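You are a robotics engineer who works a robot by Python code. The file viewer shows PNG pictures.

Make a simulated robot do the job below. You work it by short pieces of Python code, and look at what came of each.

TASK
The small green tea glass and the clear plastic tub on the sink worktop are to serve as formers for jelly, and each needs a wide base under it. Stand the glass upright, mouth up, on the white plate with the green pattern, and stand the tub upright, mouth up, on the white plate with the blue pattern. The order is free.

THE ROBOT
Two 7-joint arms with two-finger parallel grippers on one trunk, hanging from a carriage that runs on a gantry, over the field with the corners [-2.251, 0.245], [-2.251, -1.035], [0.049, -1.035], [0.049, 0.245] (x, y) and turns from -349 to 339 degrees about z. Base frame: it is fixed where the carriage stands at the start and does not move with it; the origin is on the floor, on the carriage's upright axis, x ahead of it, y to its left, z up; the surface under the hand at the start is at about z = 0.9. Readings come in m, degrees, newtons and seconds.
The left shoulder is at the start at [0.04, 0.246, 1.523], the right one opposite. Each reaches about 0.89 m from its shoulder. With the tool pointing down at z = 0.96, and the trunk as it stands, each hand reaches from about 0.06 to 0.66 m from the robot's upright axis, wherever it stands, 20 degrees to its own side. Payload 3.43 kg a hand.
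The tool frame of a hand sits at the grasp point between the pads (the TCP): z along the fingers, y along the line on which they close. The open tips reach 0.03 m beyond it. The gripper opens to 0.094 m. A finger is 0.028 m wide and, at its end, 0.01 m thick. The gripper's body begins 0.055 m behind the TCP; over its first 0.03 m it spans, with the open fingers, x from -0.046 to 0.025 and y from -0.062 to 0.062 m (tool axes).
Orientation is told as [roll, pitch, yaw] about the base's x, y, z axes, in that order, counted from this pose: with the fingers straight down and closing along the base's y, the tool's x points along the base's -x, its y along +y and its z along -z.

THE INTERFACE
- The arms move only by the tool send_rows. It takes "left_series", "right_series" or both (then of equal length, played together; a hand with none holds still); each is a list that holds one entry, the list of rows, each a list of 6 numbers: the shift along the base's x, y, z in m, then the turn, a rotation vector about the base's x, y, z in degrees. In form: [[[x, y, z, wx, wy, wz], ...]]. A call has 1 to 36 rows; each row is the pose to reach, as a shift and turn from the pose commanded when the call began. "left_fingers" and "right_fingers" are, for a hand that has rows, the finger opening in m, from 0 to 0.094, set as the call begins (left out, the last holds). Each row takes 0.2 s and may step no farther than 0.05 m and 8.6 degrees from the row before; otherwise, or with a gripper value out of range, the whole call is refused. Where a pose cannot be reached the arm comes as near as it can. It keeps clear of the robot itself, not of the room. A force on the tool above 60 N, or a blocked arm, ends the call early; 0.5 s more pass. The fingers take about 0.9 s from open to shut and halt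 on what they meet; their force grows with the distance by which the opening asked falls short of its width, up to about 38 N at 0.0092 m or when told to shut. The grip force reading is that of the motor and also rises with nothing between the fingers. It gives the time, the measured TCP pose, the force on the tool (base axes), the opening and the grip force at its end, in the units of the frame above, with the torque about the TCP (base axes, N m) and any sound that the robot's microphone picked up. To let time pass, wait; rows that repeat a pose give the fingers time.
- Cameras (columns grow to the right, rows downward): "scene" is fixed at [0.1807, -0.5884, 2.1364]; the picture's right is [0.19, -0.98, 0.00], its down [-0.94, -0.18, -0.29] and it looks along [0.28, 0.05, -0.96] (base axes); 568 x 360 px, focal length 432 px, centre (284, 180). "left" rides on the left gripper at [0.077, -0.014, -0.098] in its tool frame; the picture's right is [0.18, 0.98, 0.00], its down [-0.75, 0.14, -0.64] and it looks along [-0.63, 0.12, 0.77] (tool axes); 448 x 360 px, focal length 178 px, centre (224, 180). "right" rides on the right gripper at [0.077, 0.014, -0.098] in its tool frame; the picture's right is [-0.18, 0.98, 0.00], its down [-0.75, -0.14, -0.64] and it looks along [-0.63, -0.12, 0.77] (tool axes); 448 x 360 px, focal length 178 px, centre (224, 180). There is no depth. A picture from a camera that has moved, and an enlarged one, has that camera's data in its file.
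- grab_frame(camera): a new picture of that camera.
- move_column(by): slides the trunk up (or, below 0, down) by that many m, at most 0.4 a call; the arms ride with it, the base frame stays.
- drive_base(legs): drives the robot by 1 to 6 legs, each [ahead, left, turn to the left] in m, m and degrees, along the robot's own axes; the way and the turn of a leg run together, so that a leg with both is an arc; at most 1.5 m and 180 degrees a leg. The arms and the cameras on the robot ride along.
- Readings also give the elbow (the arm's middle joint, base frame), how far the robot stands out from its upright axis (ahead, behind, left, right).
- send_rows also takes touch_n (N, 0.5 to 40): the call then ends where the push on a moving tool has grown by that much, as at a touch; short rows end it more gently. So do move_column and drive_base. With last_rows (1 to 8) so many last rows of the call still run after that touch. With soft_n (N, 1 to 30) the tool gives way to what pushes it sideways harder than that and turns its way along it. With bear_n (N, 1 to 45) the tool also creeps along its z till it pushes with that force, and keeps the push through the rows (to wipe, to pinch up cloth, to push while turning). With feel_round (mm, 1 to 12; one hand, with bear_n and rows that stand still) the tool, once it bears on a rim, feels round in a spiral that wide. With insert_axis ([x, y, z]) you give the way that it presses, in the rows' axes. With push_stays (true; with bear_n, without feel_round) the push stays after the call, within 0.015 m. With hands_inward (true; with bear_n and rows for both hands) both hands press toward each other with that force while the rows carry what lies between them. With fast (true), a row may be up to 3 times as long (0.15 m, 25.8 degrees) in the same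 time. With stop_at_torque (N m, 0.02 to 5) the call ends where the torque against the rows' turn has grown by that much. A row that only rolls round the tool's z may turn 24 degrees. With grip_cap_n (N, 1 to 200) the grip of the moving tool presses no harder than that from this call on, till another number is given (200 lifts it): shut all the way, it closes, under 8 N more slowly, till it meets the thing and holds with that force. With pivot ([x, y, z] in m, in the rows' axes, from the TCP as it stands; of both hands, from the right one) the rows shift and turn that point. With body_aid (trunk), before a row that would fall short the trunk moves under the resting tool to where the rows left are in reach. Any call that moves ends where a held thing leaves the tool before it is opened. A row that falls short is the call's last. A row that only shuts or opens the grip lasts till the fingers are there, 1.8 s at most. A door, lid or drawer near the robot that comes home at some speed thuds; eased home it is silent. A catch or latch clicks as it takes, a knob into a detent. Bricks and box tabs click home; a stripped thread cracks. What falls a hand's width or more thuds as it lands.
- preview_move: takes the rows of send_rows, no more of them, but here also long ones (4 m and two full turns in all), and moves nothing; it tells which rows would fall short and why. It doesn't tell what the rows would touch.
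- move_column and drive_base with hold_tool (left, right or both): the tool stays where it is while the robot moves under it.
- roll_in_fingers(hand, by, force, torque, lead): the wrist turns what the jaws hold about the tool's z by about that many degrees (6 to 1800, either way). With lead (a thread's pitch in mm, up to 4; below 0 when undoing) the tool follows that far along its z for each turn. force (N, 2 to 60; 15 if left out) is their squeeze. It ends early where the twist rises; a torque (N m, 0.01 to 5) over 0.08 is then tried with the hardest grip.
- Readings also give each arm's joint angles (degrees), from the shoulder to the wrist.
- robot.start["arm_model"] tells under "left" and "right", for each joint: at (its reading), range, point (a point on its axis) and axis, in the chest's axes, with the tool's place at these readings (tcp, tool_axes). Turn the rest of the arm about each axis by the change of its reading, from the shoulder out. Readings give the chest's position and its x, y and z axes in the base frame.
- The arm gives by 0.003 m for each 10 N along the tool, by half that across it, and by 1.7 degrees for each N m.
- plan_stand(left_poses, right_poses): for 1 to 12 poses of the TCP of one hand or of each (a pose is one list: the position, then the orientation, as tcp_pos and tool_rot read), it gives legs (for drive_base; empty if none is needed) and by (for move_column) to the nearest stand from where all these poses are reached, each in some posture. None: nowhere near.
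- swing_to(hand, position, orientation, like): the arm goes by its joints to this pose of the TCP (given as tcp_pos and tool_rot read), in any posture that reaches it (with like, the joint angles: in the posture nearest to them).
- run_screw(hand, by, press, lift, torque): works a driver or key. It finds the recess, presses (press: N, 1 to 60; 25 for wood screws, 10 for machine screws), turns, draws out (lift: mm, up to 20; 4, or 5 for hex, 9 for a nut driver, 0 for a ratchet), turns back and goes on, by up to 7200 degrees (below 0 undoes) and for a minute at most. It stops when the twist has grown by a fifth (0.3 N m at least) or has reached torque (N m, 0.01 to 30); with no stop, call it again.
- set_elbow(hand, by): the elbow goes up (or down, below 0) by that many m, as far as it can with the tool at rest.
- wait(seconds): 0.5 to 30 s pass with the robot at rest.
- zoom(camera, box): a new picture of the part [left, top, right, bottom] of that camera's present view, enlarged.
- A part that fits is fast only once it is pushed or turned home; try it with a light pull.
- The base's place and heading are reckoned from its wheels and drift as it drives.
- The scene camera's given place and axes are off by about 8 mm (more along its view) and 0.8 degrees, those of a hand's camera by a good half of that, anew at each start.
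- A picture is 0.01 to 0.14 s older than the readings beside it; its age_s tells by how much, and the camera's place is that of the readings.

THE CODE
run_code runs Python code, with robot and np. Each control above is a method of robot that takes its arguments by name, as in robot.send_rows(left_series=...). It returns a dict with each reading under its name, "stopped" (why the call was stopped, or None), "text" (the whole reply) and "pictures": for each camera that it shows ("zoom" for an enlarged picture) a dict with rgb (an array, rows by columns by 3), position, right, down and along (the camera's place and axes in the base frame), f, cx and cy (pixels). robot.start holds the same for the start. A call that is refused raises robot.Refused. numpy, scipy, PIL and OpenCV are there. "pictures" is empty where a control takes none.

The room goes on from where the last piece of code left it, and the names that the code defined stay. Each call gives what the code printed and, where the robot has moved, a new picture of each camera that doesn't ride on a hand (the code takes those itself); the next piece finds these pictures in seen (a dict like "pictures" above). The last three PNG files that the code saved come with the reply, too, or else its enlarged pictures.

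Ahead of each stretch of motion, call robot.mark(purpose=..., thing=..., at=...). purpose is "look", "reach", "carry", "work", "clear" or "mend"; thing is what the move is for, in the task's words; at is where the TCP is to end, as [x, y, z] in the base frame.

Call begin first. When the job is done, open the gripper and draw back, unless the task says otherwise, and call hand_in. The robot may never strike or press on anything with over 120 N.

Request:
begin()

```text
The code runs in /workdir/runs/start0.
clock: 0.0
left_tcp_pos: [0.5654, -0.0306, 1.1649]
left_tool_rot: [0.0, 0.0, -0.1]
left_contact_force: [-1.4, 0.1, -0.3]
left_ft_torque: [-0.02, 0.02, 0.0]
left_gripper_width: 0.0938
left_grip_force: 0.0
left_joint angles: [37.5, -15.8, -29.1, 66.3, 21.3, -107.2, 11.9]
left_elbow: [0.2577, 0.1388, 1.283]
right_tcp_pos: [0.322, -0.4332, 1.2233]
right_tool_rot: [0.0, 0.0, 0.0]
right_contact_force: [-0.5, 0.7, 0.2]
right_ft_torque: [0.01, 0.01, 0.05]
right_gripper_width: 0.094
right_grip_force: 0.1
right_joint angles: [-18.1, 104.7, 1.8, 126.8, -68.3, 1.5, 129.6]
right_elbow: [0.0977, -0.5766, 1.5956]
trunk travel left (down, up): [-0.676, 0.105]
robot x, y, heading: [-0.0014, -0.0004, -0.1]
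stands out: [0.611, 0.094, 0.317, 0.653]
chest position: [-0.0014, 0.0004, 1.5233]
chest axes: [[1.0, 0.0, 0.0], [0.0, 1.0, 0.0], [0.0, 0.0, 1.0]]
at 0 s; pictures: scene
```

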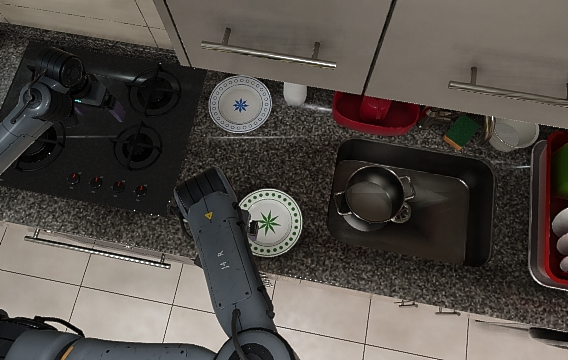

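```python
from PIL import Image
import json
print(robot.start.keys())
print(robot.start['arm_model'])
def save(p,name,scale=1):
    im=Image.fromarray(p['rgb'])
    if scale!=1: im=im.resize((int(im.width*scale),int(im.height*scale)),Image.LANCZOS)
    im.save(name)
r=robot.grab_frame(camera='scene'); S=r['pictures']['scene']; save(S,'s.png',2.5)
print({k:v for k,v in S.items() if k!='rgb'})
r=robot.grab_frame(camera='left'); L=r['pictures']['left']; save(L,'l.png',2)
r=robot.grab_frame(camera='right'); R=r['pictures']['right']; save(R,'r.png',2)
```

```text
dict_keys(['stopped', 'text', 'clock', 'left_tcp_pos', 'left_tool_rot', 'left_contact_force', 'left_ft_torque', 'left_gripper_width', 'left_grip_force', 'left_joint angles', 'left_elbow', 'right_tcp_pos', 'right_tool_rot', 'right_contact_force', 'right_ft_torque', 'right_gripper_width', 'right_grip_force', 'right_joint angles', 'right_elbow', 'trunk travel left (down, up)', 'robot x, y, heading', 'stands out', 'chest position', 'chest axes', 'pictures', 'arm_model'])
{'left': {'at': [37.48, -15.78, -29.11, 66.34, 21.25, -107.21, 11.88], 'range': [[-66.0, 170.0], [-23.0, 147.0], [-147.0, 147.0], [2.0, 144.0], [-84.0, 84.0], [-115.0, 115.0], [-172.0, 172.0]], 'point': [[0.04, 0.1732, 0.0], [0.04, 0.2462, 0.0], [0.0995, 0.2185, -0.0776], [0.2576, 0.1394, -0.2388], [0.492, -0.0147, -0.1904], [0.5651, -0.0301, -0.1672], [0.5651, -0.0301, -0.2222]], 'axis': [[0.0, -1.0, 0.0], [0.7936, 0.0, 0.6085], [-0.5856, 0.2719, 0.7637], [-0.5306, -0.8408, -0.1075], [-0.2903, 0.0611, 0.955], [-0.2058, -0.9786, 0.0001], [-0.0008, 0.0003, 1.0]], 'slides': [False, False, False, False, False, False, False], 'tcp': [0.5652, -0.0301, -0.3572], 'tool_axes': [[-1.0, -0.0001, -0.0008], [-0.0001, 1.0, -0.0003], [0.0008, -0.0003, -1.0]]}, 'right':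 {'at': [-18.06, 104.75, 1.79, 126.76, -68.26, 1.45, 129.63], 'range': [[-66.0, 170.0], [-23.0, 147.0], [-147.0, 147.0], [2.0, 144.0], [-84.0, 84.0], [-115.0, 115.0], [-172.0, 172.0]], 'point': [[0.04, -0.1732, 0.0], [0.04, -0.2462, 0.0], [0.048, -0.3445, 0.0246], [0.0967, -0.5736, 0.0732], [0.3209, -0.432, -0.0308], [0.3222, -0.4336, -0.1089], [0.3222, -0.4336, -0.1639]], 'axis': [[0.0, -1.0, 0.0], [-0.9507, 0.0, 0.3101], [0.0789, -0.9671, 0.242], [0.2701, 0.2545, 0.9286], [0.6375, -0.77, 0.0256], [0.7703, 0.6377, 0.0], [0.0002, -0.0001, -1.0]], 'slides': [False, False, False, False, False, False, False], 'tcp': [0.3222, -0.4336, -0.2989], 'tool_axes': [[-1.0, 0.0002, -0.0002], [0.0002, 1.0, -0.0001], [0.0002, -0.0001, -1.0]]}}
{'position': array([ 0.1807, -0.5884,  2.1364]), 'right': array([ 0.1865, -0.9825,  0.    ]), 'down': array([-0.9409, -0.1786, -0.2877]), 'along': array([ 0.2826,  0.0537, -0.9577]), 'f': 431.5, 'cx': 284.0, 'cy': 180.0, 'age_s': 0.057}
at 0 s; pictures: s.png, l.png, r.png
```

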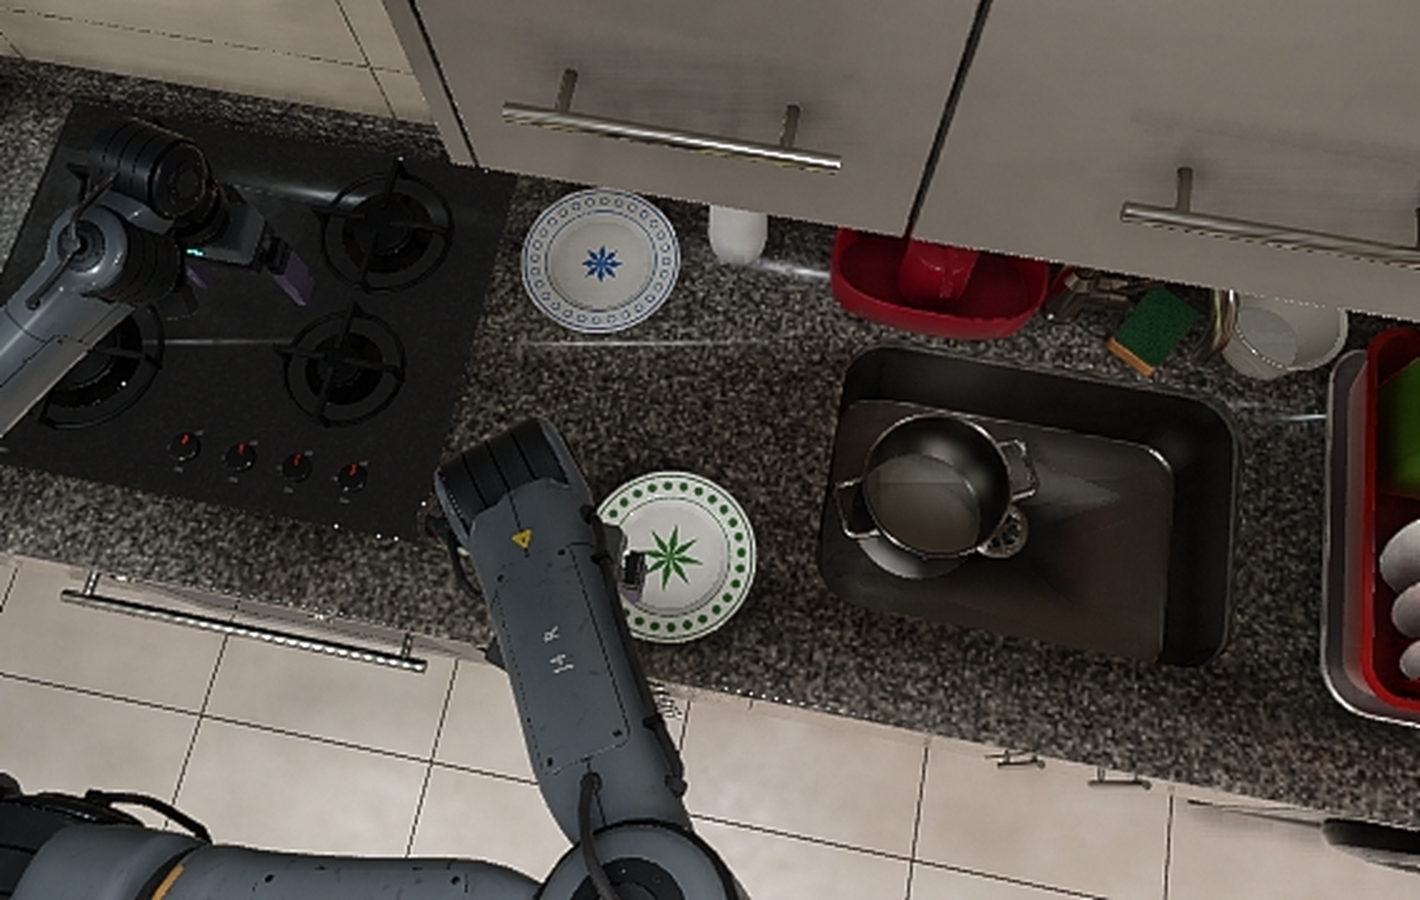

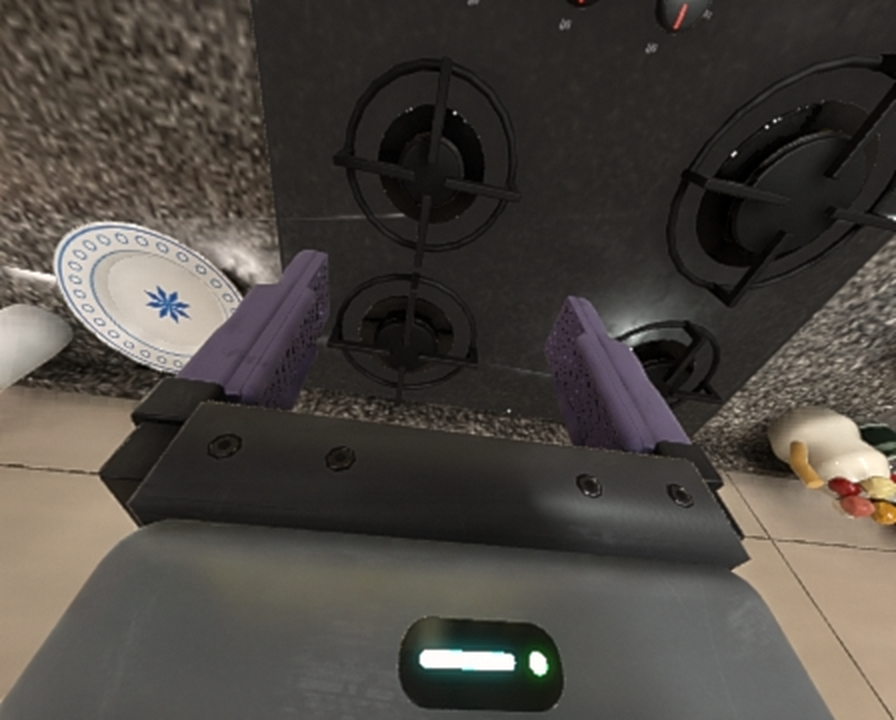

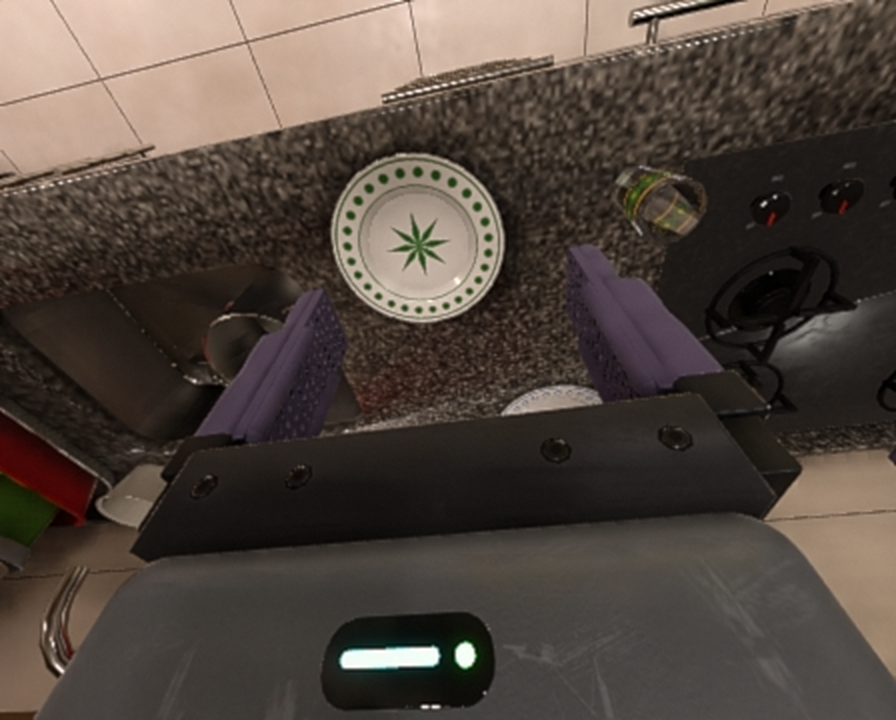

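```python
def info(p): return {k:(np.round(v,4) if hasattr(v,'shape') else v) for k,v in p.items() if k!='rgb'}, p['rgb'].shape
def zoom(cam,box,name,scale=1):
    r=robot.zoom(camera=cam,box=box); p=r['pictures']['zoom']; save(p,name,scale); return p
Zg=zoom('right',[295,70,370,130],'zg.png',2); print(info(Zg))
Zt=zoom('scene',[460,95,568,175],'zt.png',2); print(info(Zt))
Zt2=zoom('right',[0,200,150,350],'zt2.png',2); print(info(Zt2))
print(info(R),info(L))
```

```text
({'position': array([ 0.2446, -0.4187,  1.3213]), 'right': array([1.840e-01, 9.829e-01, 4.000e-04]), 'down': array([ 0.7526, -0.1412,  0.6431]), 'along': array([ 0.6322, -0.118 , -0.7657]), 'f': 1060.9, 'cx': -424.1, 'cy': 657.9, 'age_s': 0.039}, (360, 448, 3))
({'position': array([ 0.1807, -0.5884,  2.1364]), 'right': array([ 0.1865, -0.9825,  0.    ]), 'down': array([-0.9409, -0.1786, -0.2877]), 'along': array([ 0.2826,  0.0537, -0.9577]), 'f': 1941.7, 'cx': -710.0, 'cy': 382.5, 'age_s': 0.057}, (360, 568, 3))
({'position': array([ 0.2446, -0.4187,  1.3213]), 'right': array([1.840e-01, 9.829e-01, 4.000e-04]), 'down': array([ 0.7526, -0.1412,  0.6431]), 'along': array([ 0.6322, -0.118 , -0.7657]), 'f': 426.2, 'cx': 537.6, 'cy': -48.0, 'age_s': 0.039}, (360, 448, 3))
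({'position': array([ 0.2446, -0.4187,  1.3213]), 'right': array([1.840e-01, 9.829e-01, 4.000e-04]), 'down': array([ 0.7526, -0.1412,  0.6431]), 'along': array([ 0.6322, -0.118 , -0.7657]), 'f': 177.6, 'cx': 224.0, 'cy': 180.0, 'age_s': 0.039}, (360, 448, 3)) ({'position': array([ 0.4883, -0.044 ,  1.2622]), 'right': array([-1.846e-01,  9.828e-01, -9.000e-04]), 'down': array([0.7535, 0.1421, 0.6419]), 'along': array([ 0.6309,  0.1178, -0.7668]), 'f': 177.6, 'cx': 224.0, 'cy': 180.0, 'age_s': 0.031}, (360, 448, 3))
at 0 s; pictures: zg.png, zt.png, zt2.png
```

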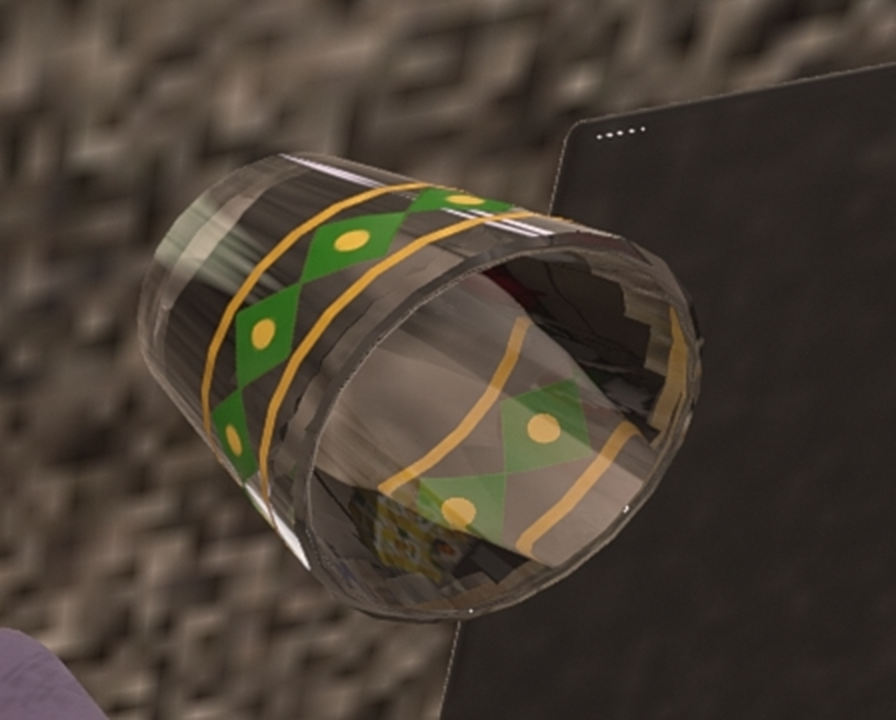

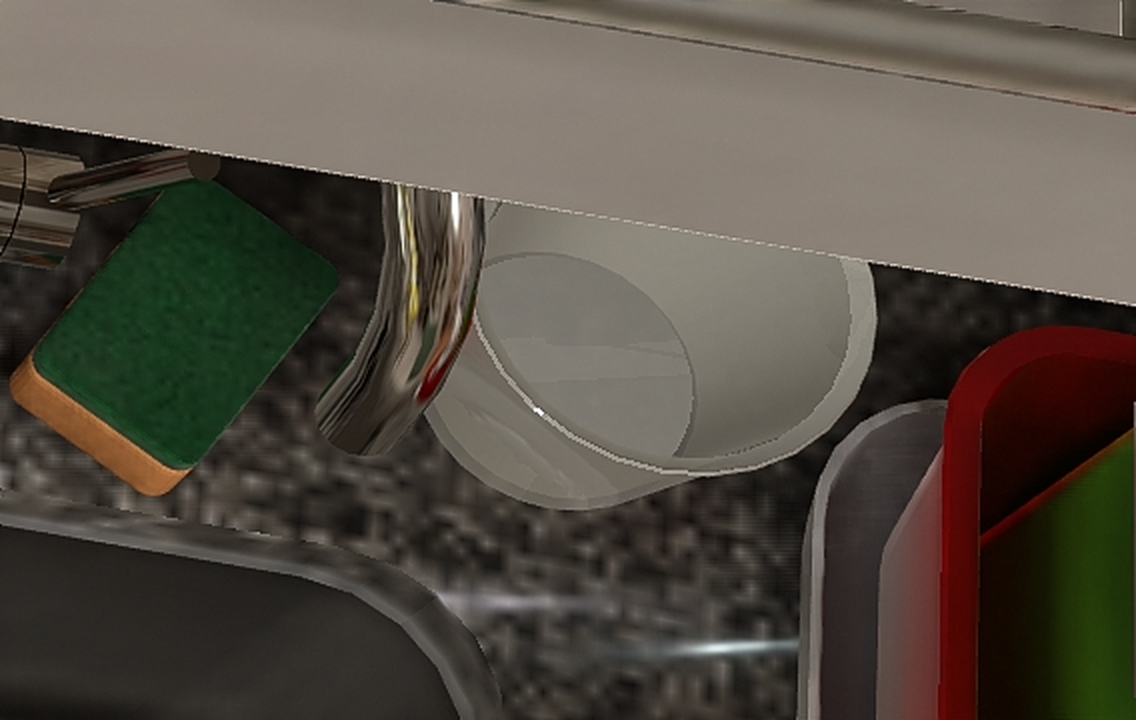

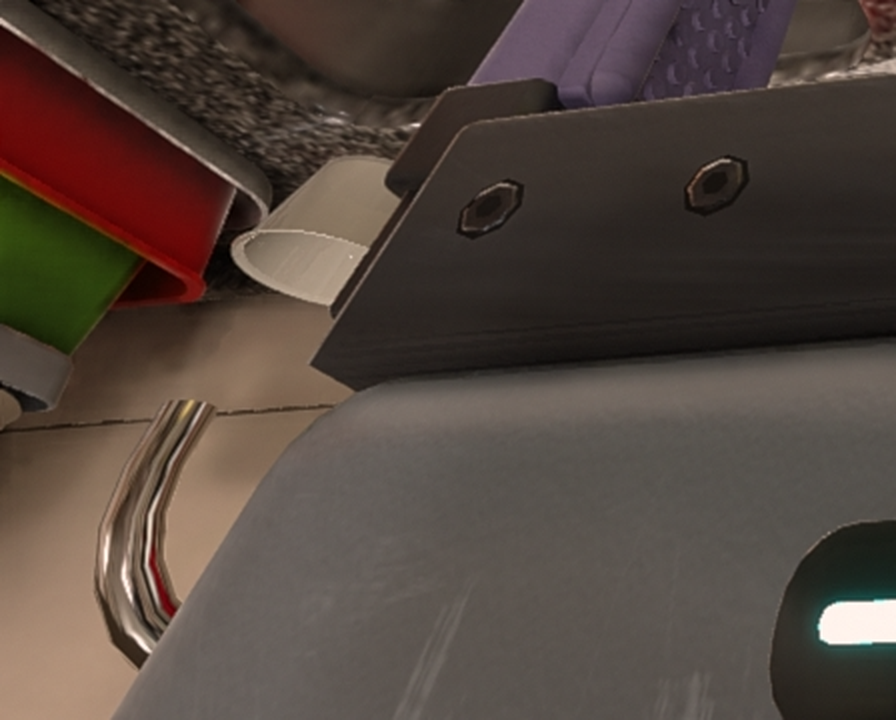

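```python
def ray(p,u,v,s=1):
    u=u/s; v=v/s
    d=np.array(p['along'])+np.array(p['right'])*(u-p['cx'])/p['f']+np.array(p['down'])*(v-p['cy'])/p['f']
    return np.array(p['position']), d/np.linalg.norm(d)
def onz(p,u,v,z,s=1):
    o,d=ray(p,u,v,s); return o+d*(z-o[2])/d[2]
def tri(*rays):
    A=np.zeros((3,3)); b=np.zeros(3)
    for o,d in rays:
        M=np.eye(3)-np.outer(d,d); A+=M; b+=M@o
    x=np.linalg.solve(A,b)
    return x,[float(np.linalg.norm(np.cross(x-o,d))) for o,d in rays]
def proj(p,X,s=1):
    X=np.atleast_2d(X)-np.array(p['position'])
    z=X@np.array(p['along'])
    return np.stack([p['cx']+p['f']*(X@np.array(p['right']))/z,p['cy']+p['f']*(X@np.array(p['down']))/z],1)*s
np.set_printoptions(precision=4,suppress=True)
Sg=zoom('scene',[210,180,330,265],'a.png',2)
Rg=zoom('right',[150,70,270,170],'b.png',2)
Sb=zoom('scene',[195,65,315,145],'c.png',2)
```

```text
at 0 s; pictures: a.png, b.png, c.png
```

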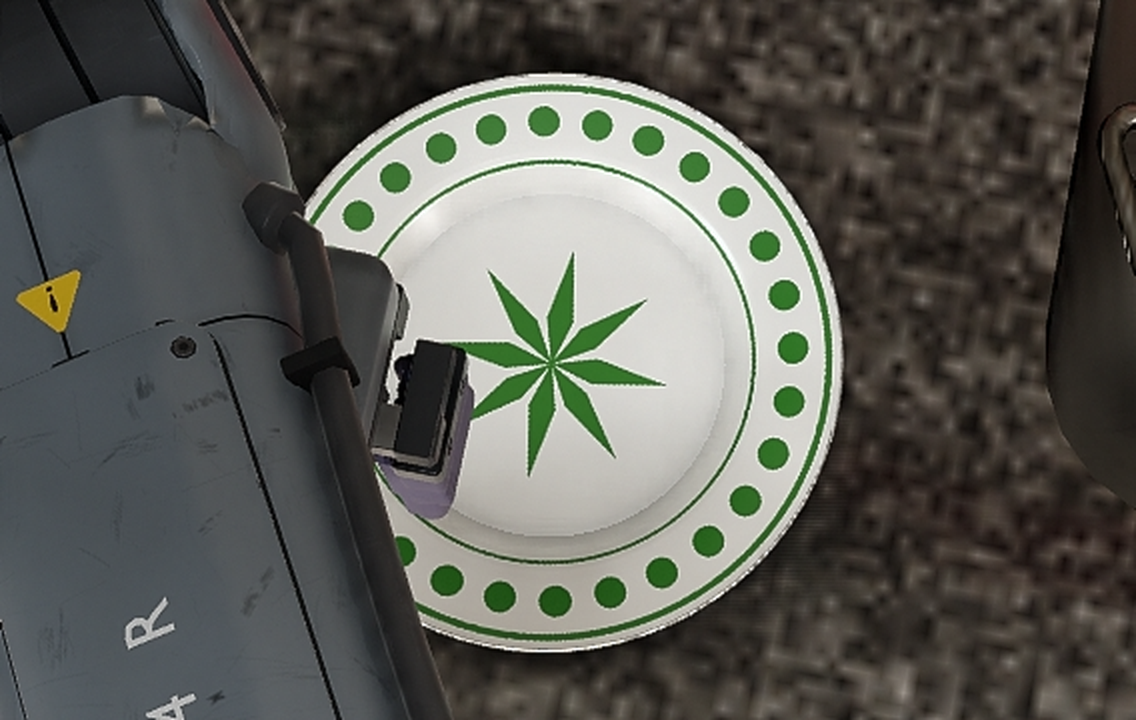

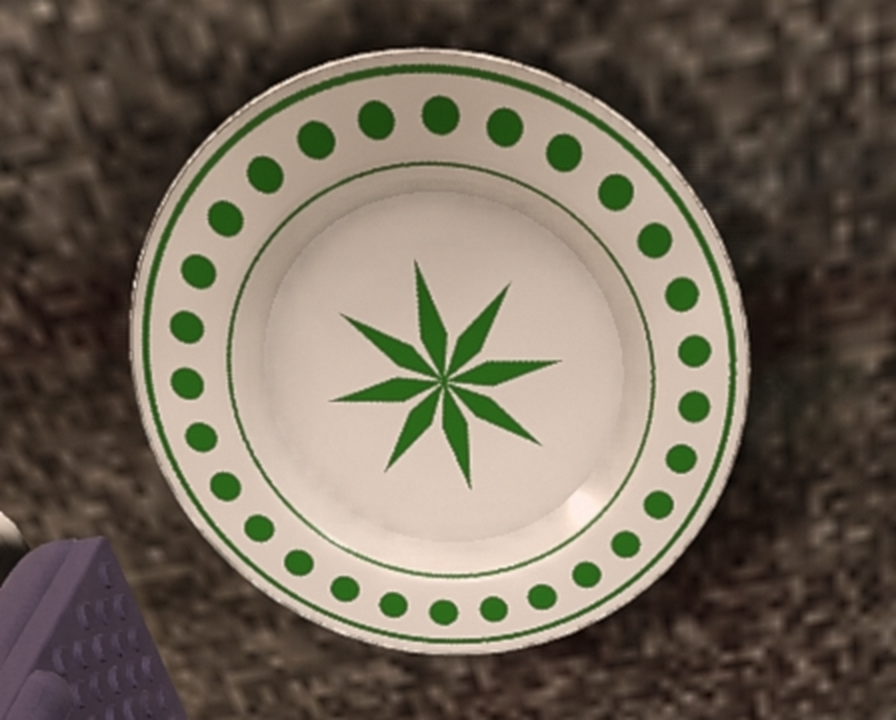

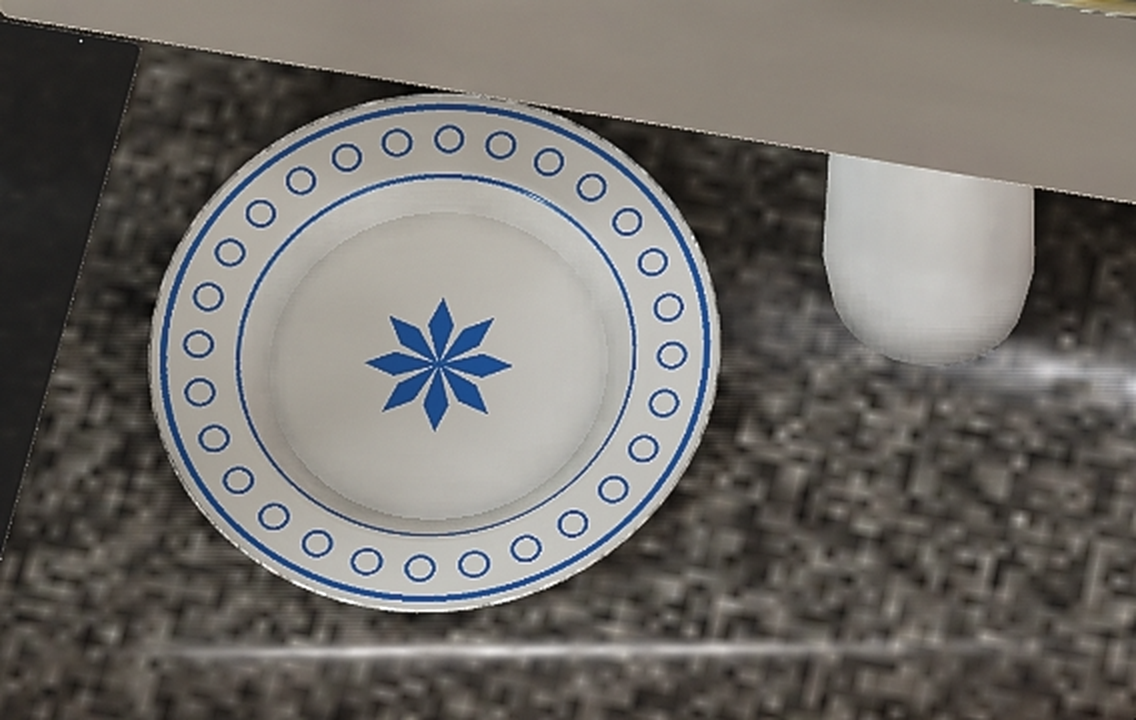

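```python
Lb=zoom('left',[0,95,140,205],'d.png',2)
St=zoom('scene',[380,55,568,185],'e.png',2)
Sh=zoom('scene',[50,130,210,240],'f.png',2)
```

```text
at 0 s; pictures: d.png, e.png, f.png
```

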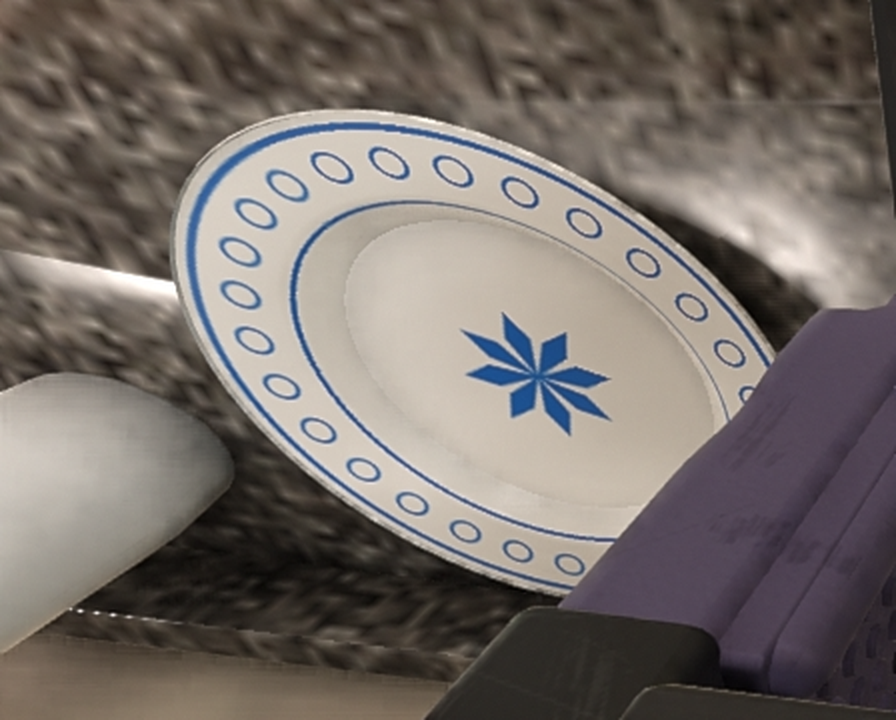

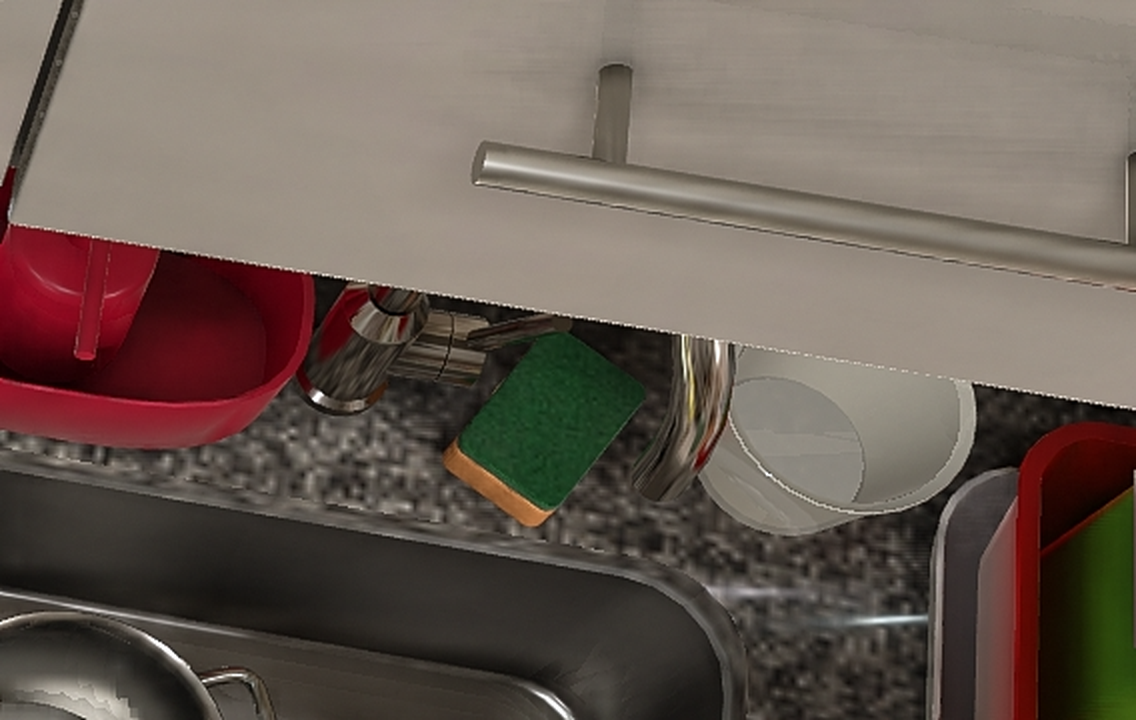

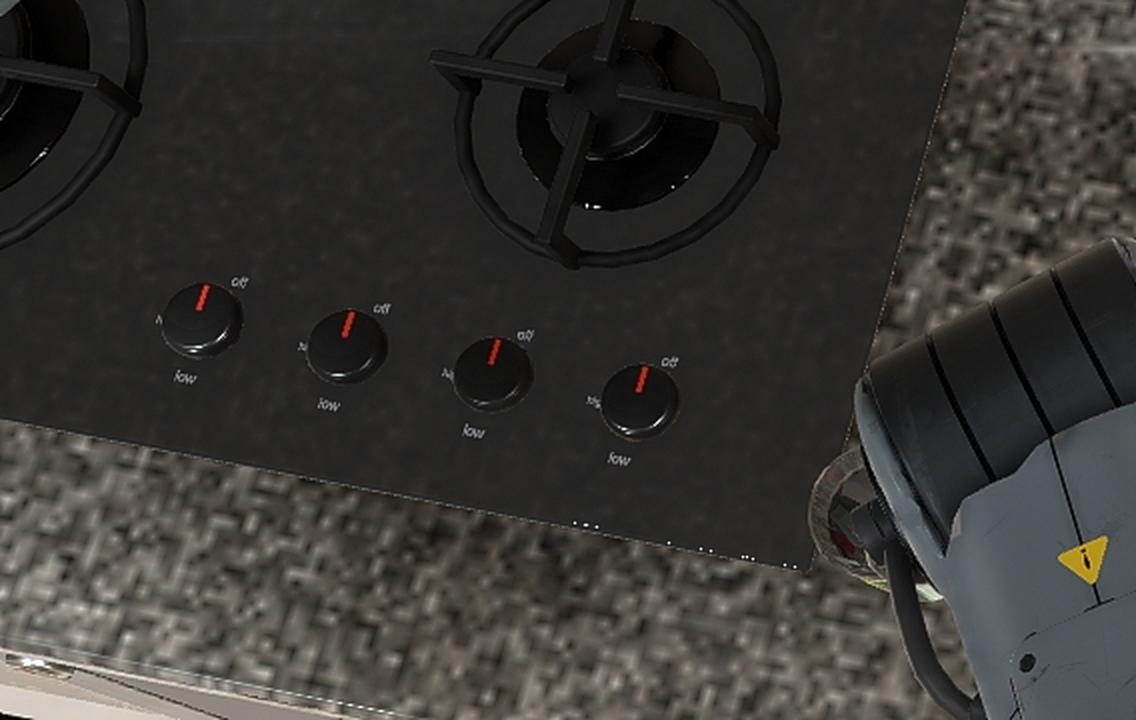

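```python
print('green',tri(ray(Sg,551,364,2),ray(Rg,444,381,2)))
print('blue',tri(ray(Sb,439,364,2),ray(Lb,538,376,2)))
print('hobcorner',tri(ray(Sh,806,572,2),ray(Zg,572,122,2)))
for z in (0.89,0.9,0.91):
    print(z,onz(Sg,551,364,z,2),onz(Rg,444,381,z,2),onz(Sb,439,364,z,2),onz(Lb,538,376,z,2))
    print('  star',np.linalg.norm(onz(Sg,573,252,z,2)-onz(Sg,529,478,z,2)),np.linalg.norm(onz(Rg,415,259,z,2)-onz(Rg,471,490,z,2)))
    print('  corner-star',np.linalg.norm(onz(Sg,551,364,z,2)-onz(Sh,806,572,z,2)),np.linalg.norm(onz(Rg,444,381,z,2)-onz(Zg,572,122,z,2)))
print('spout',tri(ray(Zt,352,425,2),ray(Zt2,188,405,2)))
from scipy.optimize import least_squares
def circ(P):
    P=np.array(P)[:,:2]
    A=np.c_[2*P,np.ones(len(P))]; b=(P**2).sum(1)
    s=np.linalg.lstsq(A,b,rcond=None)[0]; r=np.sqrt(s[2]+s[0]**2+s[1]**2)
    return s[:2],round(float(r),4),round(float(np.std(np.linalg.norm(P-s[:2],axis=1))),5)
grim=[(300,510),(312,420),(370,330),(470,260),(570,233),(640,245),(690,300),(702,360),(682,440),(630,515),(560,580),(470,617),(400,618),(335,590)]
gbot=[(139,330),(150,270),(190,205),(240,166),(285,153)]
for z in (0.97,0.98,0.99,1.0,1.01): print('grim',z,circ([onz(Zg,*p,z,2) for p in grim]))
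for z in (0.89,0.9,0.91): print('gbot',z,circ([onz(Zg,*p,z,2) for p in gbot]))
trim=[(868,262),(877,310),(862,380),(820,435),(760,466),(700,476),(620,463),(540,415),(490,350),(474,315)]
tbot=[(428,420),(460,468),(510,499),(570,510),(630,502)]
tin=[(483,266),(545,253),(610,268),(665,312),(694,385),(677,453)]
for z in (0.98,1.0,1.02,1.04): print('trim',z,circ([onz(Zt,*p,z,2) for p in trim]), circ([onz(Zt2,*p,z,2) for p in [(231,250),(245,233),(290,230),(340,238),(365,246),(245,275),(285,294),(328,305)]]))
for z in (0.9,0.91): print('tbot',z,circ([onz(Zt,*p,z,2) for p in tbot]),circ([onz(Zt,*p,z,2) for p in tin]))
```

```text
green (array([ 0.4181, -0.4928,  0.8645]), [0.003473743116001911, 0.003473743116001973])
blue (array([ 0.7691, -0.3359,  0.8896]), [0.0026585805698672803, 0.0026585805698673562])
hobcorner (array([ 0.3586, -0.2157,  0.9474]), [0.004541053290872803, 0.004541053290872613])
0.89 [ 0.4107 -0.497   0.89  ] [ 0.411  -0.4866  0.89  ] [ 0.7661 -0.3369  0.89  ] [ 0.772  -0.3358  0.89  ]
  star 0.08049841456388449 0.08349701266220716
  corner-star 0.29942024408202406 0.30743814678729126
0.9 [ 0.4088 -0.4977  0.9   ] [ 0.4072 -0.4851  0.9   ] [ 0.7614 -0.3389  0.9   ] [ 0.7644 -0.328   0.9   ]
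  star 0.07985256720698562 0.08156107450634792
  corner-star 0.29701796356146876 0.30030997273704113
0.91 [ 0.407  -0.4984  0.91  ] [ 0.4033 -0.4835  0.91  ] [ 0.7567 -0.3409  0.91  ] [ 0.7567 -0.3202  0.91  ]
  star 0.07920671985008657 0.07962513635048873
  corner-star 0.2946156830409133 0.29318179868679084
spout (array([ 0.6612, -0.9944,  1.1388]), [0.0010935767078195993, 0.0010935767078197002])
grim 0.97 (array([ 0.3935, -0.2271]), 0.0302, 0.00032)
grim 0.98 (array([ 0.3893, -0.2326]), 0.0293, 0.00031)
grim 0.99 (array([ 0.385, -0.238]), 0.0284, 0.0003)
grim 1.0 (array([ 0.3808, -0.2435]), 0.0276, 0.00029)
grim 1.01 (array([ 0.3765, -0.2489]), 0.0267, 0.00028)
gbot 0.89 (array([ 0.3895, -0.2326]), 0.0223, 0.00018)
gbot 0.9 (array([ 0.3861, -0.2369]), 0.0218, 0.00018)
gbot 0.91 (array([ 0.3827, -0.2412]), 0.0213, 0.00017)
trim 0.98 (array([ 0.8067, -1.1564]), 0.0657, 0.00037) (array([ 0.8006, -1.1471]), 0.0678, 0.00123)
trim 1.0 (array([ 0.7959, -1.1466]), 0.0646, 0.00037) (array([ 0.768 , -1.1044]), 0.0638, 0.00115)
trim 1.02 (array([ 0.785 , -1.1368]), 0.0634, 0.00036) (array([ 0.7354, -1.0618]), 0.0599, 0.00108)
trim 1.04 (array([ 0.7742, -1.1269]), 0.0623, 0.00035) (array([ 0.7028, -1.0191]), 0.0559, 0.00101)
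tbot 0.9 (array([ 0.806 , -1.1578]), 0.0473, 0.00054) (array([ 0.8096, -1.1602]), 0.0455, 0.00018)
tbot 0.91 (array([ 0.8009, -1.1532]), 0.0469, 0.00054) (array([ 0.8045, -1.1556]), 0.0451, 0.00018)
at 0 s; pictures: none, as the robot has not moved
```

```python
from scipy.spatial.transform import Rotation as Rot
R0=np.diag([-1.,1,-1])
def Rtool(rpy): return Rot.from_euler('xyz',rpy,degrees=True).as_matrix()@R0
def rpy_of(Rm): return Rot.from_matrix(Rm@R0.T).as_euler('xyz',degrees=True)
AM=robot.start['arm_model']
def fk(hand,q,chest):
    m=AM[hand]; T=np.eye(4); pts=[]
    for i in range(7):
        p=np.array(m['point'][i]); a=np.array(m['axis'][i]); a=a/np.linalg.norm(a)
        pts.append((T@np.r_[p,1])[:3]+chest)
        Ri=Rot.from_rotvec(a*np.radians(q[i]-m['at'][i])).as_matrix()
        Ti=np.eye(4); Ti[:3,:3]=Ri; Ti[:3,3]=p-Ri@p
        T=T@Ti
    return (T@np.r_[m['tcp'],1])[:3]+chest, T[:3,:3]@np.array(m['tool_axes']).T, np.array(pts)
for z in (0.9,1.4,1.45,1.5,1.55):
    print('cupboard edge',z,onz(S,455,165,z,2.5),onz(S,910,237,z,2.5),onz(S,1420,320,z,2.5))
print('wall',onz(Lb,50,635,0.9,2),onz(Lb,440,680,0.9,2),onz(Lb,50,635,0.95,2))
print('front edge',onz(S,0,555,.9,2.5),onz(S,1400,815,.9,2.5))
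print('tap base',onz(St,340,375,.9,2),'sponge',onz(St,645,395,.93,2),onz(St,540,527,.9,2))
print('rack corner',tri(ray(Zt,990,345,2),ray(Zt2,203,295,2)),'tray',tri(ray(Zt,870,420,2),ray(Zt2,268,205,2)))
for z in (0.98,1.02): print('rack edge',[onz(Zt,*p,z,2) for p in [(945,420),(940,700)]])
print('basket',onz(S,980,338,0.9,2.5),onz(S,980,318,0.98,2.5))
for yaw in (90,-90):
    Rm=Rot.from_euler('y',-11,degrees=True).as_matrix()@Rtool([0,0,yaw])
    print(yaw,rpy_of(Rm),Rm[:,2],Rm[:,0])
    print(robot.plan_stand(right_poses=[[0.745,-1.147,0.97,*rpy_of(Rm)],[0.735,-1.147,1.05,*rpy_of(Rm)],[0.53,-1.147,1.05,*rpy_of(Rm)]])['text'])
    print(robot.plan_stand(right_poses=[[0.705,-0.328,0.975,*rpy_of(Rm)],[0.705,-0.328,1.05,*rpy_of(Rm)]])['text'])
print(robot.plan_stand(right_poses=[[0.386,-0.237,0.965,0,0,0],[0.407,-0.485,0.97,0,0,0]])['text'])
print(robot.plan_stand(left_poses=[[0.386,-0.237,0.965,0,0,0],[0.407,-0.485,0.97,0,0,0]])['text'])
Sr=zoom('scene',[400,120,568,360],'a.png',2)
Sk=zoom('scene',[310,130,510,275],'b.png',2)
Sc=zoom('scene',[100,0,350,110],'c.png',2)
```

```text
cupboard edge 0.9 [ 0.8638 -0.1212  0.9   ] [ 0.871  -0.7163  0.9   ] [ 0.8755 -1.3538  0.9   ]
cupboard edge 1.4 [ 0.5875 -0.3102  1.4   ] [ 0.5918 -0.6646  1.4   ] [ 0.5946 -1.0443  1.4   ]
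cupboard edge 1.45 [ 0.5599 -0.3291  1.45  ] [ 0.5639 -0.6594  1.45  ] [ 0.5665 -1.0133  1.45  ]
cupboard edge 1.5 [ 0.5323 -0.3479  1.5   ] [ 0.536  -0.6542  1.5   ] [ 0.5384 -0.9824  1.5   ]
cupboard edge 1.55 [ 0.5047 -0.3668  1.55  ] [ 0.5081 -0.6491  1.55  ] [ 0.5103 -0.9514  1.55  ]
wall [ 0.9471 -0.5822  0.9   ] [ 0.9463 -0.4227  0.9   ] [ 0.8838 -0.5079  0.95  ]
front edge [0.2663 0.2683 0.9   ] [ 0.2786 -1.3327  0.9   ]
tap base [ 0.8103 -0.9138  0.9   ] sponge [ 0.8142 -1.0712  0.93  ] [ 0.7397 -1.0309  0.9   ]
rack corner (array([ 0.7985, -1.2521,  0.9909]), [0.0004622815183898732, 0.0004622815183900414]) tray (array([ 0.8048, -1.2621,  0.9073]), [0.0039383879045685605, 0.00393838790456856])
rack edge [array([ 0.7759, -1.2444,  0.98  ]), array([ 0.6803, -1.2442,  0.98  ])]
rack edge [array([ 0.7553, -1.2217,  1.02  ]), array([ 0.663 , -1.2215,  1.02  ])]
basket [ 0.7497 -0.8198  0.9   ] [ 0.7378 -0.802   0.98  ]
90 [-11.   0.  90.] [ 0.1908  0.     -0.9816] [-0. -1. -0.]
legs: [[0.0486, -0.75, 0.0], [0.0, 0.0, 30.0]]
by: -0.2
legs: [[0.0486, 0.0, 0.0], [0.0, 0.0, 15.0]]
by: -0.2
-90 [ 11.   0. -90.] [ 0.1908  0.     -0.9816] [-0.  1. -0.]
legs: [[0.0486, -0.75, 0.0], [0.0, 0.0, 30.0]]
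by: -0.2
legs: [[0.0486, 0.0, 0.0], [0.0, 0.0, 15.0]]
by: -0.2
legs: []
by: 0.0
legs: [[0.0486, -0.45, 0.0]]
by: 0.0
at 0 s; pictures: scene, a.png, b.png, c.png
```

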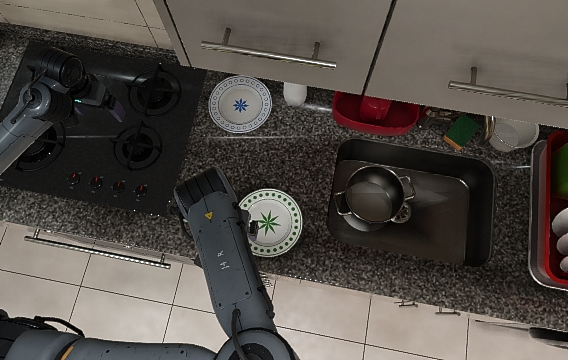

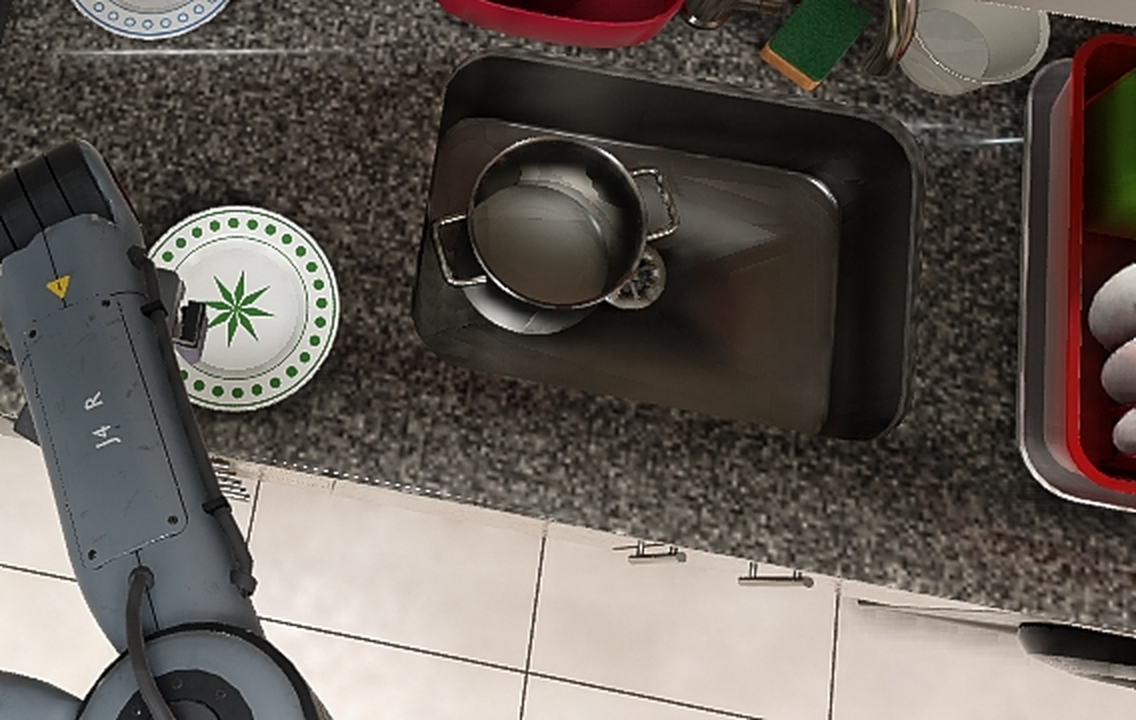

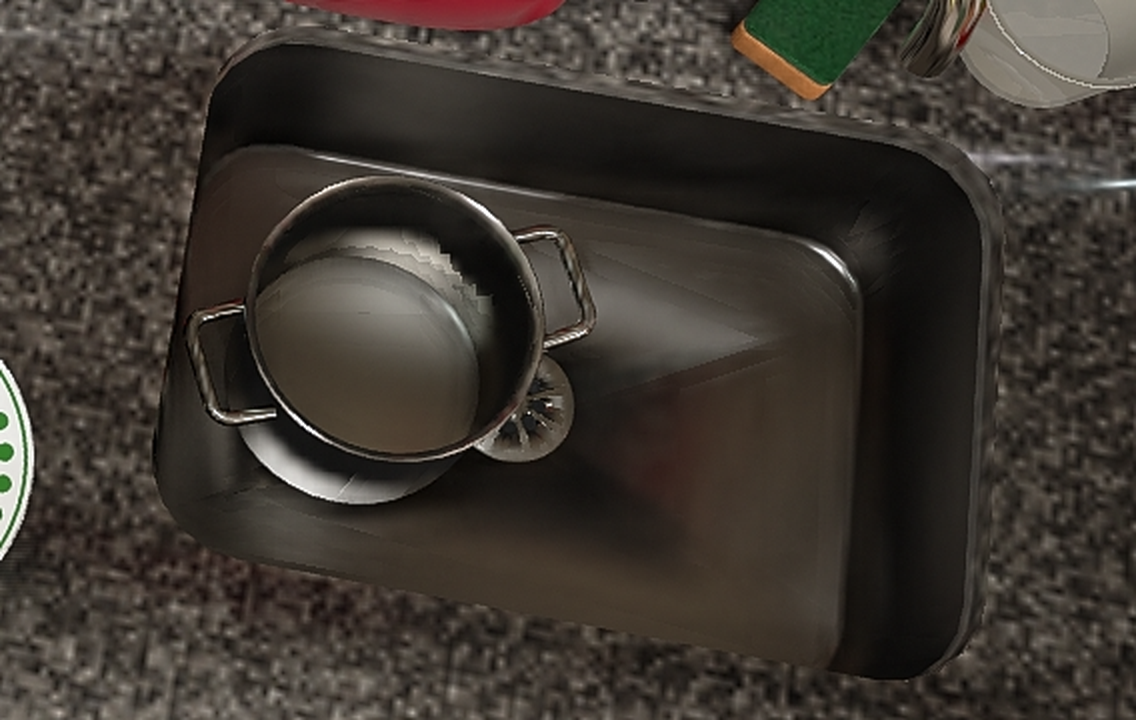

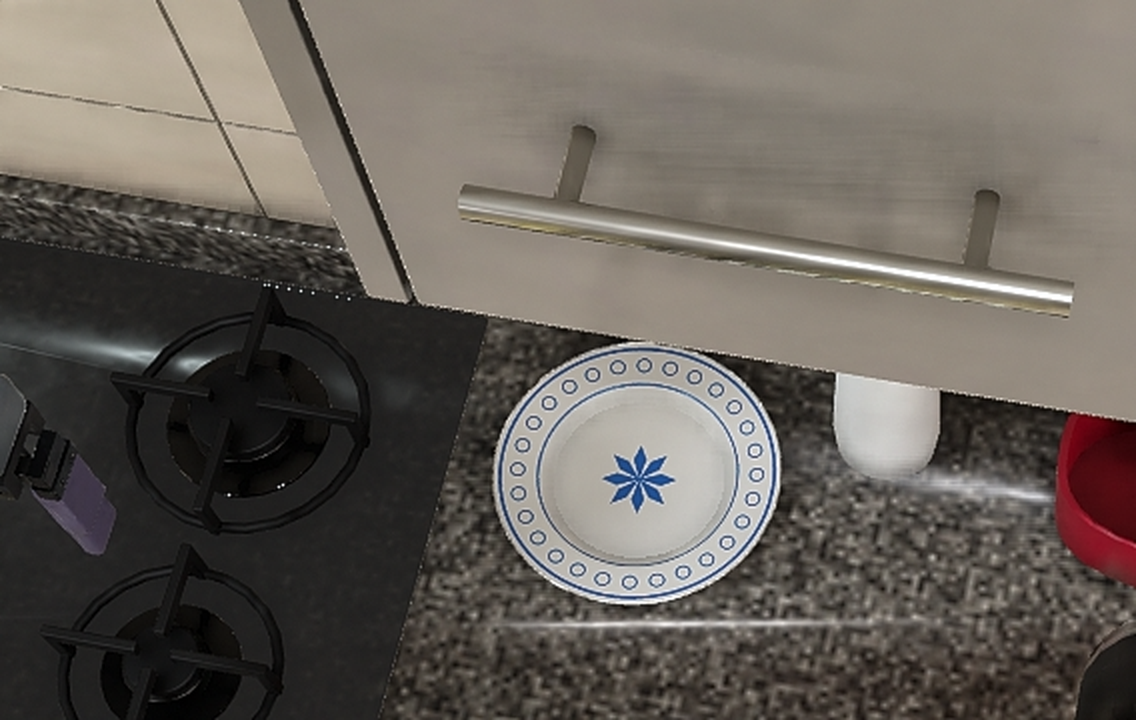

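```python
def ik_path(hand,q,chest,heading,poses):
    Rh=Rot.from_euler('z',heading,degrees=True).as_matrix()
    rng=np.array(AM[hand]['range']); q=np.array(q,float)
    def err(q,p,Rm):
        P,Rq,pts=fk(hand,q,np.zeros(3))
        return np.r_[p-(Rh@P+chest),0.3*Rot.from_matrix(Rm@(Rh@Rq).T).as_rotvec()]
    for p,Rm in poses:
        for it in range(8):
            e=err(q,p,Rm)
            if np.linalg.norm(e)<1e-4: break
            J=np.array([(e-err(q+np.eye(7)[i]*0.01,p,Rm))/np.radians(0.01) for i in range(7)]).T
            q=np.clip(q+np.degrees(J.T@np.linalg.solve(J@J.T+1e-5*np.eye(6),e)),rng[:,0],rng[:,1])
    pts=fk(hand,q,np.zeros(3))[2]@Rh.T+chest
    return q,np.linalg.norm(err(q,p,Rm)),pts
def lin(p0,Ra,p1,Rb,n=20):
    w=Rot.from_matrix(Rb@Ra.T).as_rotvec()
    return [(np.array(p0)+(np.array(p1)-p0)*t,Rot.from_rotvec(w*t).as_matrix()@Ra) for t in np.linspace(0,1,n+1)[1:]]
def ease(n):
    t=np.linspace(0,1,n+1)[1:]; return t*t*(3-2*t)
def rows_to(p0,Ra,p1,Rb,n):
    w=Rot.from_matrix(Rb@Ra.T).as_rotvec(degrees=True); d=np.array(p1)-np.array(p0)
    return [[*(d*t).tolist(),*(w*t).tolist()] for t in ease(n)]
st=robot.start; ch=np.array(st['chest position'])
pR=np.array(st['right_tcp_pos']); pL=np.array(st['left_tcp_pos'])
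for yaw in (0,30,50):
    q,e,pts=ik_path('right',st['right_joint angles'],ch,0,lin(pR,R0,[0.386,-0.237,0.965],Rtool([0,0,yaw])))
    print(yaw,q.round(),round(e,4),pts[3])
    q,e,pts=ik_path('right',q,ch,0,lin(np.array([0.386,-0.237,0.965]),Rtool([0,0,yaw]),[0.407,-0.485,0.97],Rtool([0,0,yaw])))
    print('  plate',q.round(),round(e,4),pts[3])
    if yaw==30: qp=q
for hd,yb,dz in [(0,-0.9,-0.2),(15,-0.85,-0.15),(15,-0.95,-0.15),(20,-0.85,-0.15),(30,-0.85,0),(30,-0.95,0),(30,-0.85,-0.15),(15,-0.85,-0.2)]:
    c=np.array([0.048,yb,1.523+dz]); Rh=Rot.from_euler('z',hd,degrees=True).as_matrix()
    p0=Rh@(np.array([0.407,-0.485,0.97])-ch)+c
    q,e,pts=ik_path('right',qp,c,hd,lin(p0,Rtool([0,0,30+hd]),[0.745,-1.135,0.97],Rtool([-11,0,78])))
    print(hd,yb,dz,q.round(),round(e,4),pts[3],pts[4],pts[5])
pv=robot.preview_move(right_series=[rows_to(pR,R0,[0.386,-0.237,1.06],Rtool([0,0,30]),12)],left_series=[rows_to(pL,R0,[0.38,0.15,1.25],R0,12)])
print(pv)
print(ik_path('left',st['left_joint angles'],ch,0,lin(pL,R0,[0.38,0.15,1.25],R0)))
```

```text
0 [-66. 147.  23. 106. -23. -11. 163.] 0.2479 [ 0.3159 -0.4203  1.6152]
  plate [-66. 143.  -1.  88.  -4.   8. 143.] 0.1975 [ 0.2986 -0.4496  1.6049]
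30 [-66. 147.  23. 106. -23. -11. 133.] 0.2479 [ 0.3159 -0.4203  1.6152]
  plate [-66. 143.  -1.  88.  -4.   8. 113.] 0.1975 [ 0.2986 -0.4496  1.6049]
50 [-66. 147.  23. 106. -23. -11. 113.] 0.2479 [ 0.3159 -0.4203  1.6152]
  plate [-66. 143.  -1.  88.  -4.   8.  93.] 0.1975 [ 0.2986 -0.4495  1.6049]
0 -0.9 -0.2 [-66. 147.  39.  64. -43.  20.  68.] 0.2319 [ 0.3672 -1.3142  1.4208] [ 0.6353 -1.2688  1.3357] [ 0.6799 -1.2898  1.2751]
15 -0.85 -0.15 [-66. 147.  13.  73. -22.  20.  80.] 0.0865 [ 0.4626 -1.1788  1.4623] [ 0.6788 -1.1354  1.2819] [ 0.7236 -1.1471  1.219 ]
15 -0.95 -0.15 [-66. 147.  26.  73. -33.  16.  82.] 0.1372 [ 0.4635 -1.2728  1.4659] [ 0.6846 -1.1777  1.3136] [ 0.728  -1.1862  1.2492]
20 -0.85 -0.15 [-66. 147.   3.  77. -15.  19.  85.] 0.0374 [ 0.489  -1.1465  1.4604] [ 0.6778 -1.1194  1.2488] [ 0.7184 -1.1286  1.1827]
30 -0.85 0 [-66. 137.  -1.  74.  -2.   8.  88.] 0.2419 [ 0.528  -1.1253  1.5948] [ 0.7184 -1.1021  1.3842] [ 0.7635 -1.0963  1.3207]
30 -0.95 0 [-66. 147.   2.  77.  -6.   6.  98.] 0.2513 [ 0.5338 -1.1661  1.6102] [ 0.7179 -1.1129  1.3995] [ 0.7614 -1.1047  1.3351]
30 -0.85 -0.15 [-61. 138.  -9.  86. -10.  14.  85.] 0.0001 [ 0.5216 -1.1294  1.4655] [ 0.6775 -1.119   1.2273] [ 0.7095 -1.1275  1.1565]
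15 -0.85 -0.2 [-66. 147.  15.  76. -28.  22.  76.] 0.0106 [ 0.4628 -1.1779  1.4127] [ 0.6708 -1.1198  1.227 ] [ 0.7101 -1.1351  1.1612]
{'stopped': None, 'text': 'left hand would fall short: row 4, 5, 6, 7, 8, 9, 10, 11, 12 (row 4: joint 6 at its end (1 is at the shoulder); short by 0.01 m and 0.0 degrees; the last pose is in reach with the trunk moved by -0.05 m; with body_aid the robot looks for a place from which the rows are in reach)\nright hand would fall short: row 9, 10, 11, 12 (row 9: joint 1, 2 at its end (1 is at the shoulder); short by 0.023 m and 2.0 degrees; another posture of the arm reaches the last pose; with body_aid the robot looks for a place from which the rows are in reach)', 'left hand would fall short': 'row 4, 5, 6, 7, 8, 9, 10, 11, 12 (row 4: joint 6 at its end (1 is at the shoulder); short by 0.01 m and 0.0 degrees; the last pose is in reach with the trunk moved by -0.05 m; with body_aid the robot looks for a place from which the rows are in reach)', 'right hand would fall short': 'row 9, 10, 11, 12 (row 9: joint 1, 2 at its end (1 is at the shoulder); short by 0.023 m and 2.0 degrees; another posture of the arm reaches the last pose; with body_aid the robot looks for a place from which the rows are in reach)', 'pictures': {}}
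(array([  11.117 ,   -2.6317,  -15.8545,  129.6565,    0.6736, -115.    ,
         15.6305]), np.float64(0.1615071541675807), array([[0.0386, 0.1736, 1.5233],
       [0.0386, 0.2466, 1.5233],
       [0.0582, 0.2419, 1.4237],
       [0.1333, 0.2225, 1.1974],
       [0.3271, 0.1648, 1.3978],
       [0.3744, 0.1515, 1.4586],
       [0.3977, 0.145 , 1.4092]]))
at 0 s; pictures: scene
```

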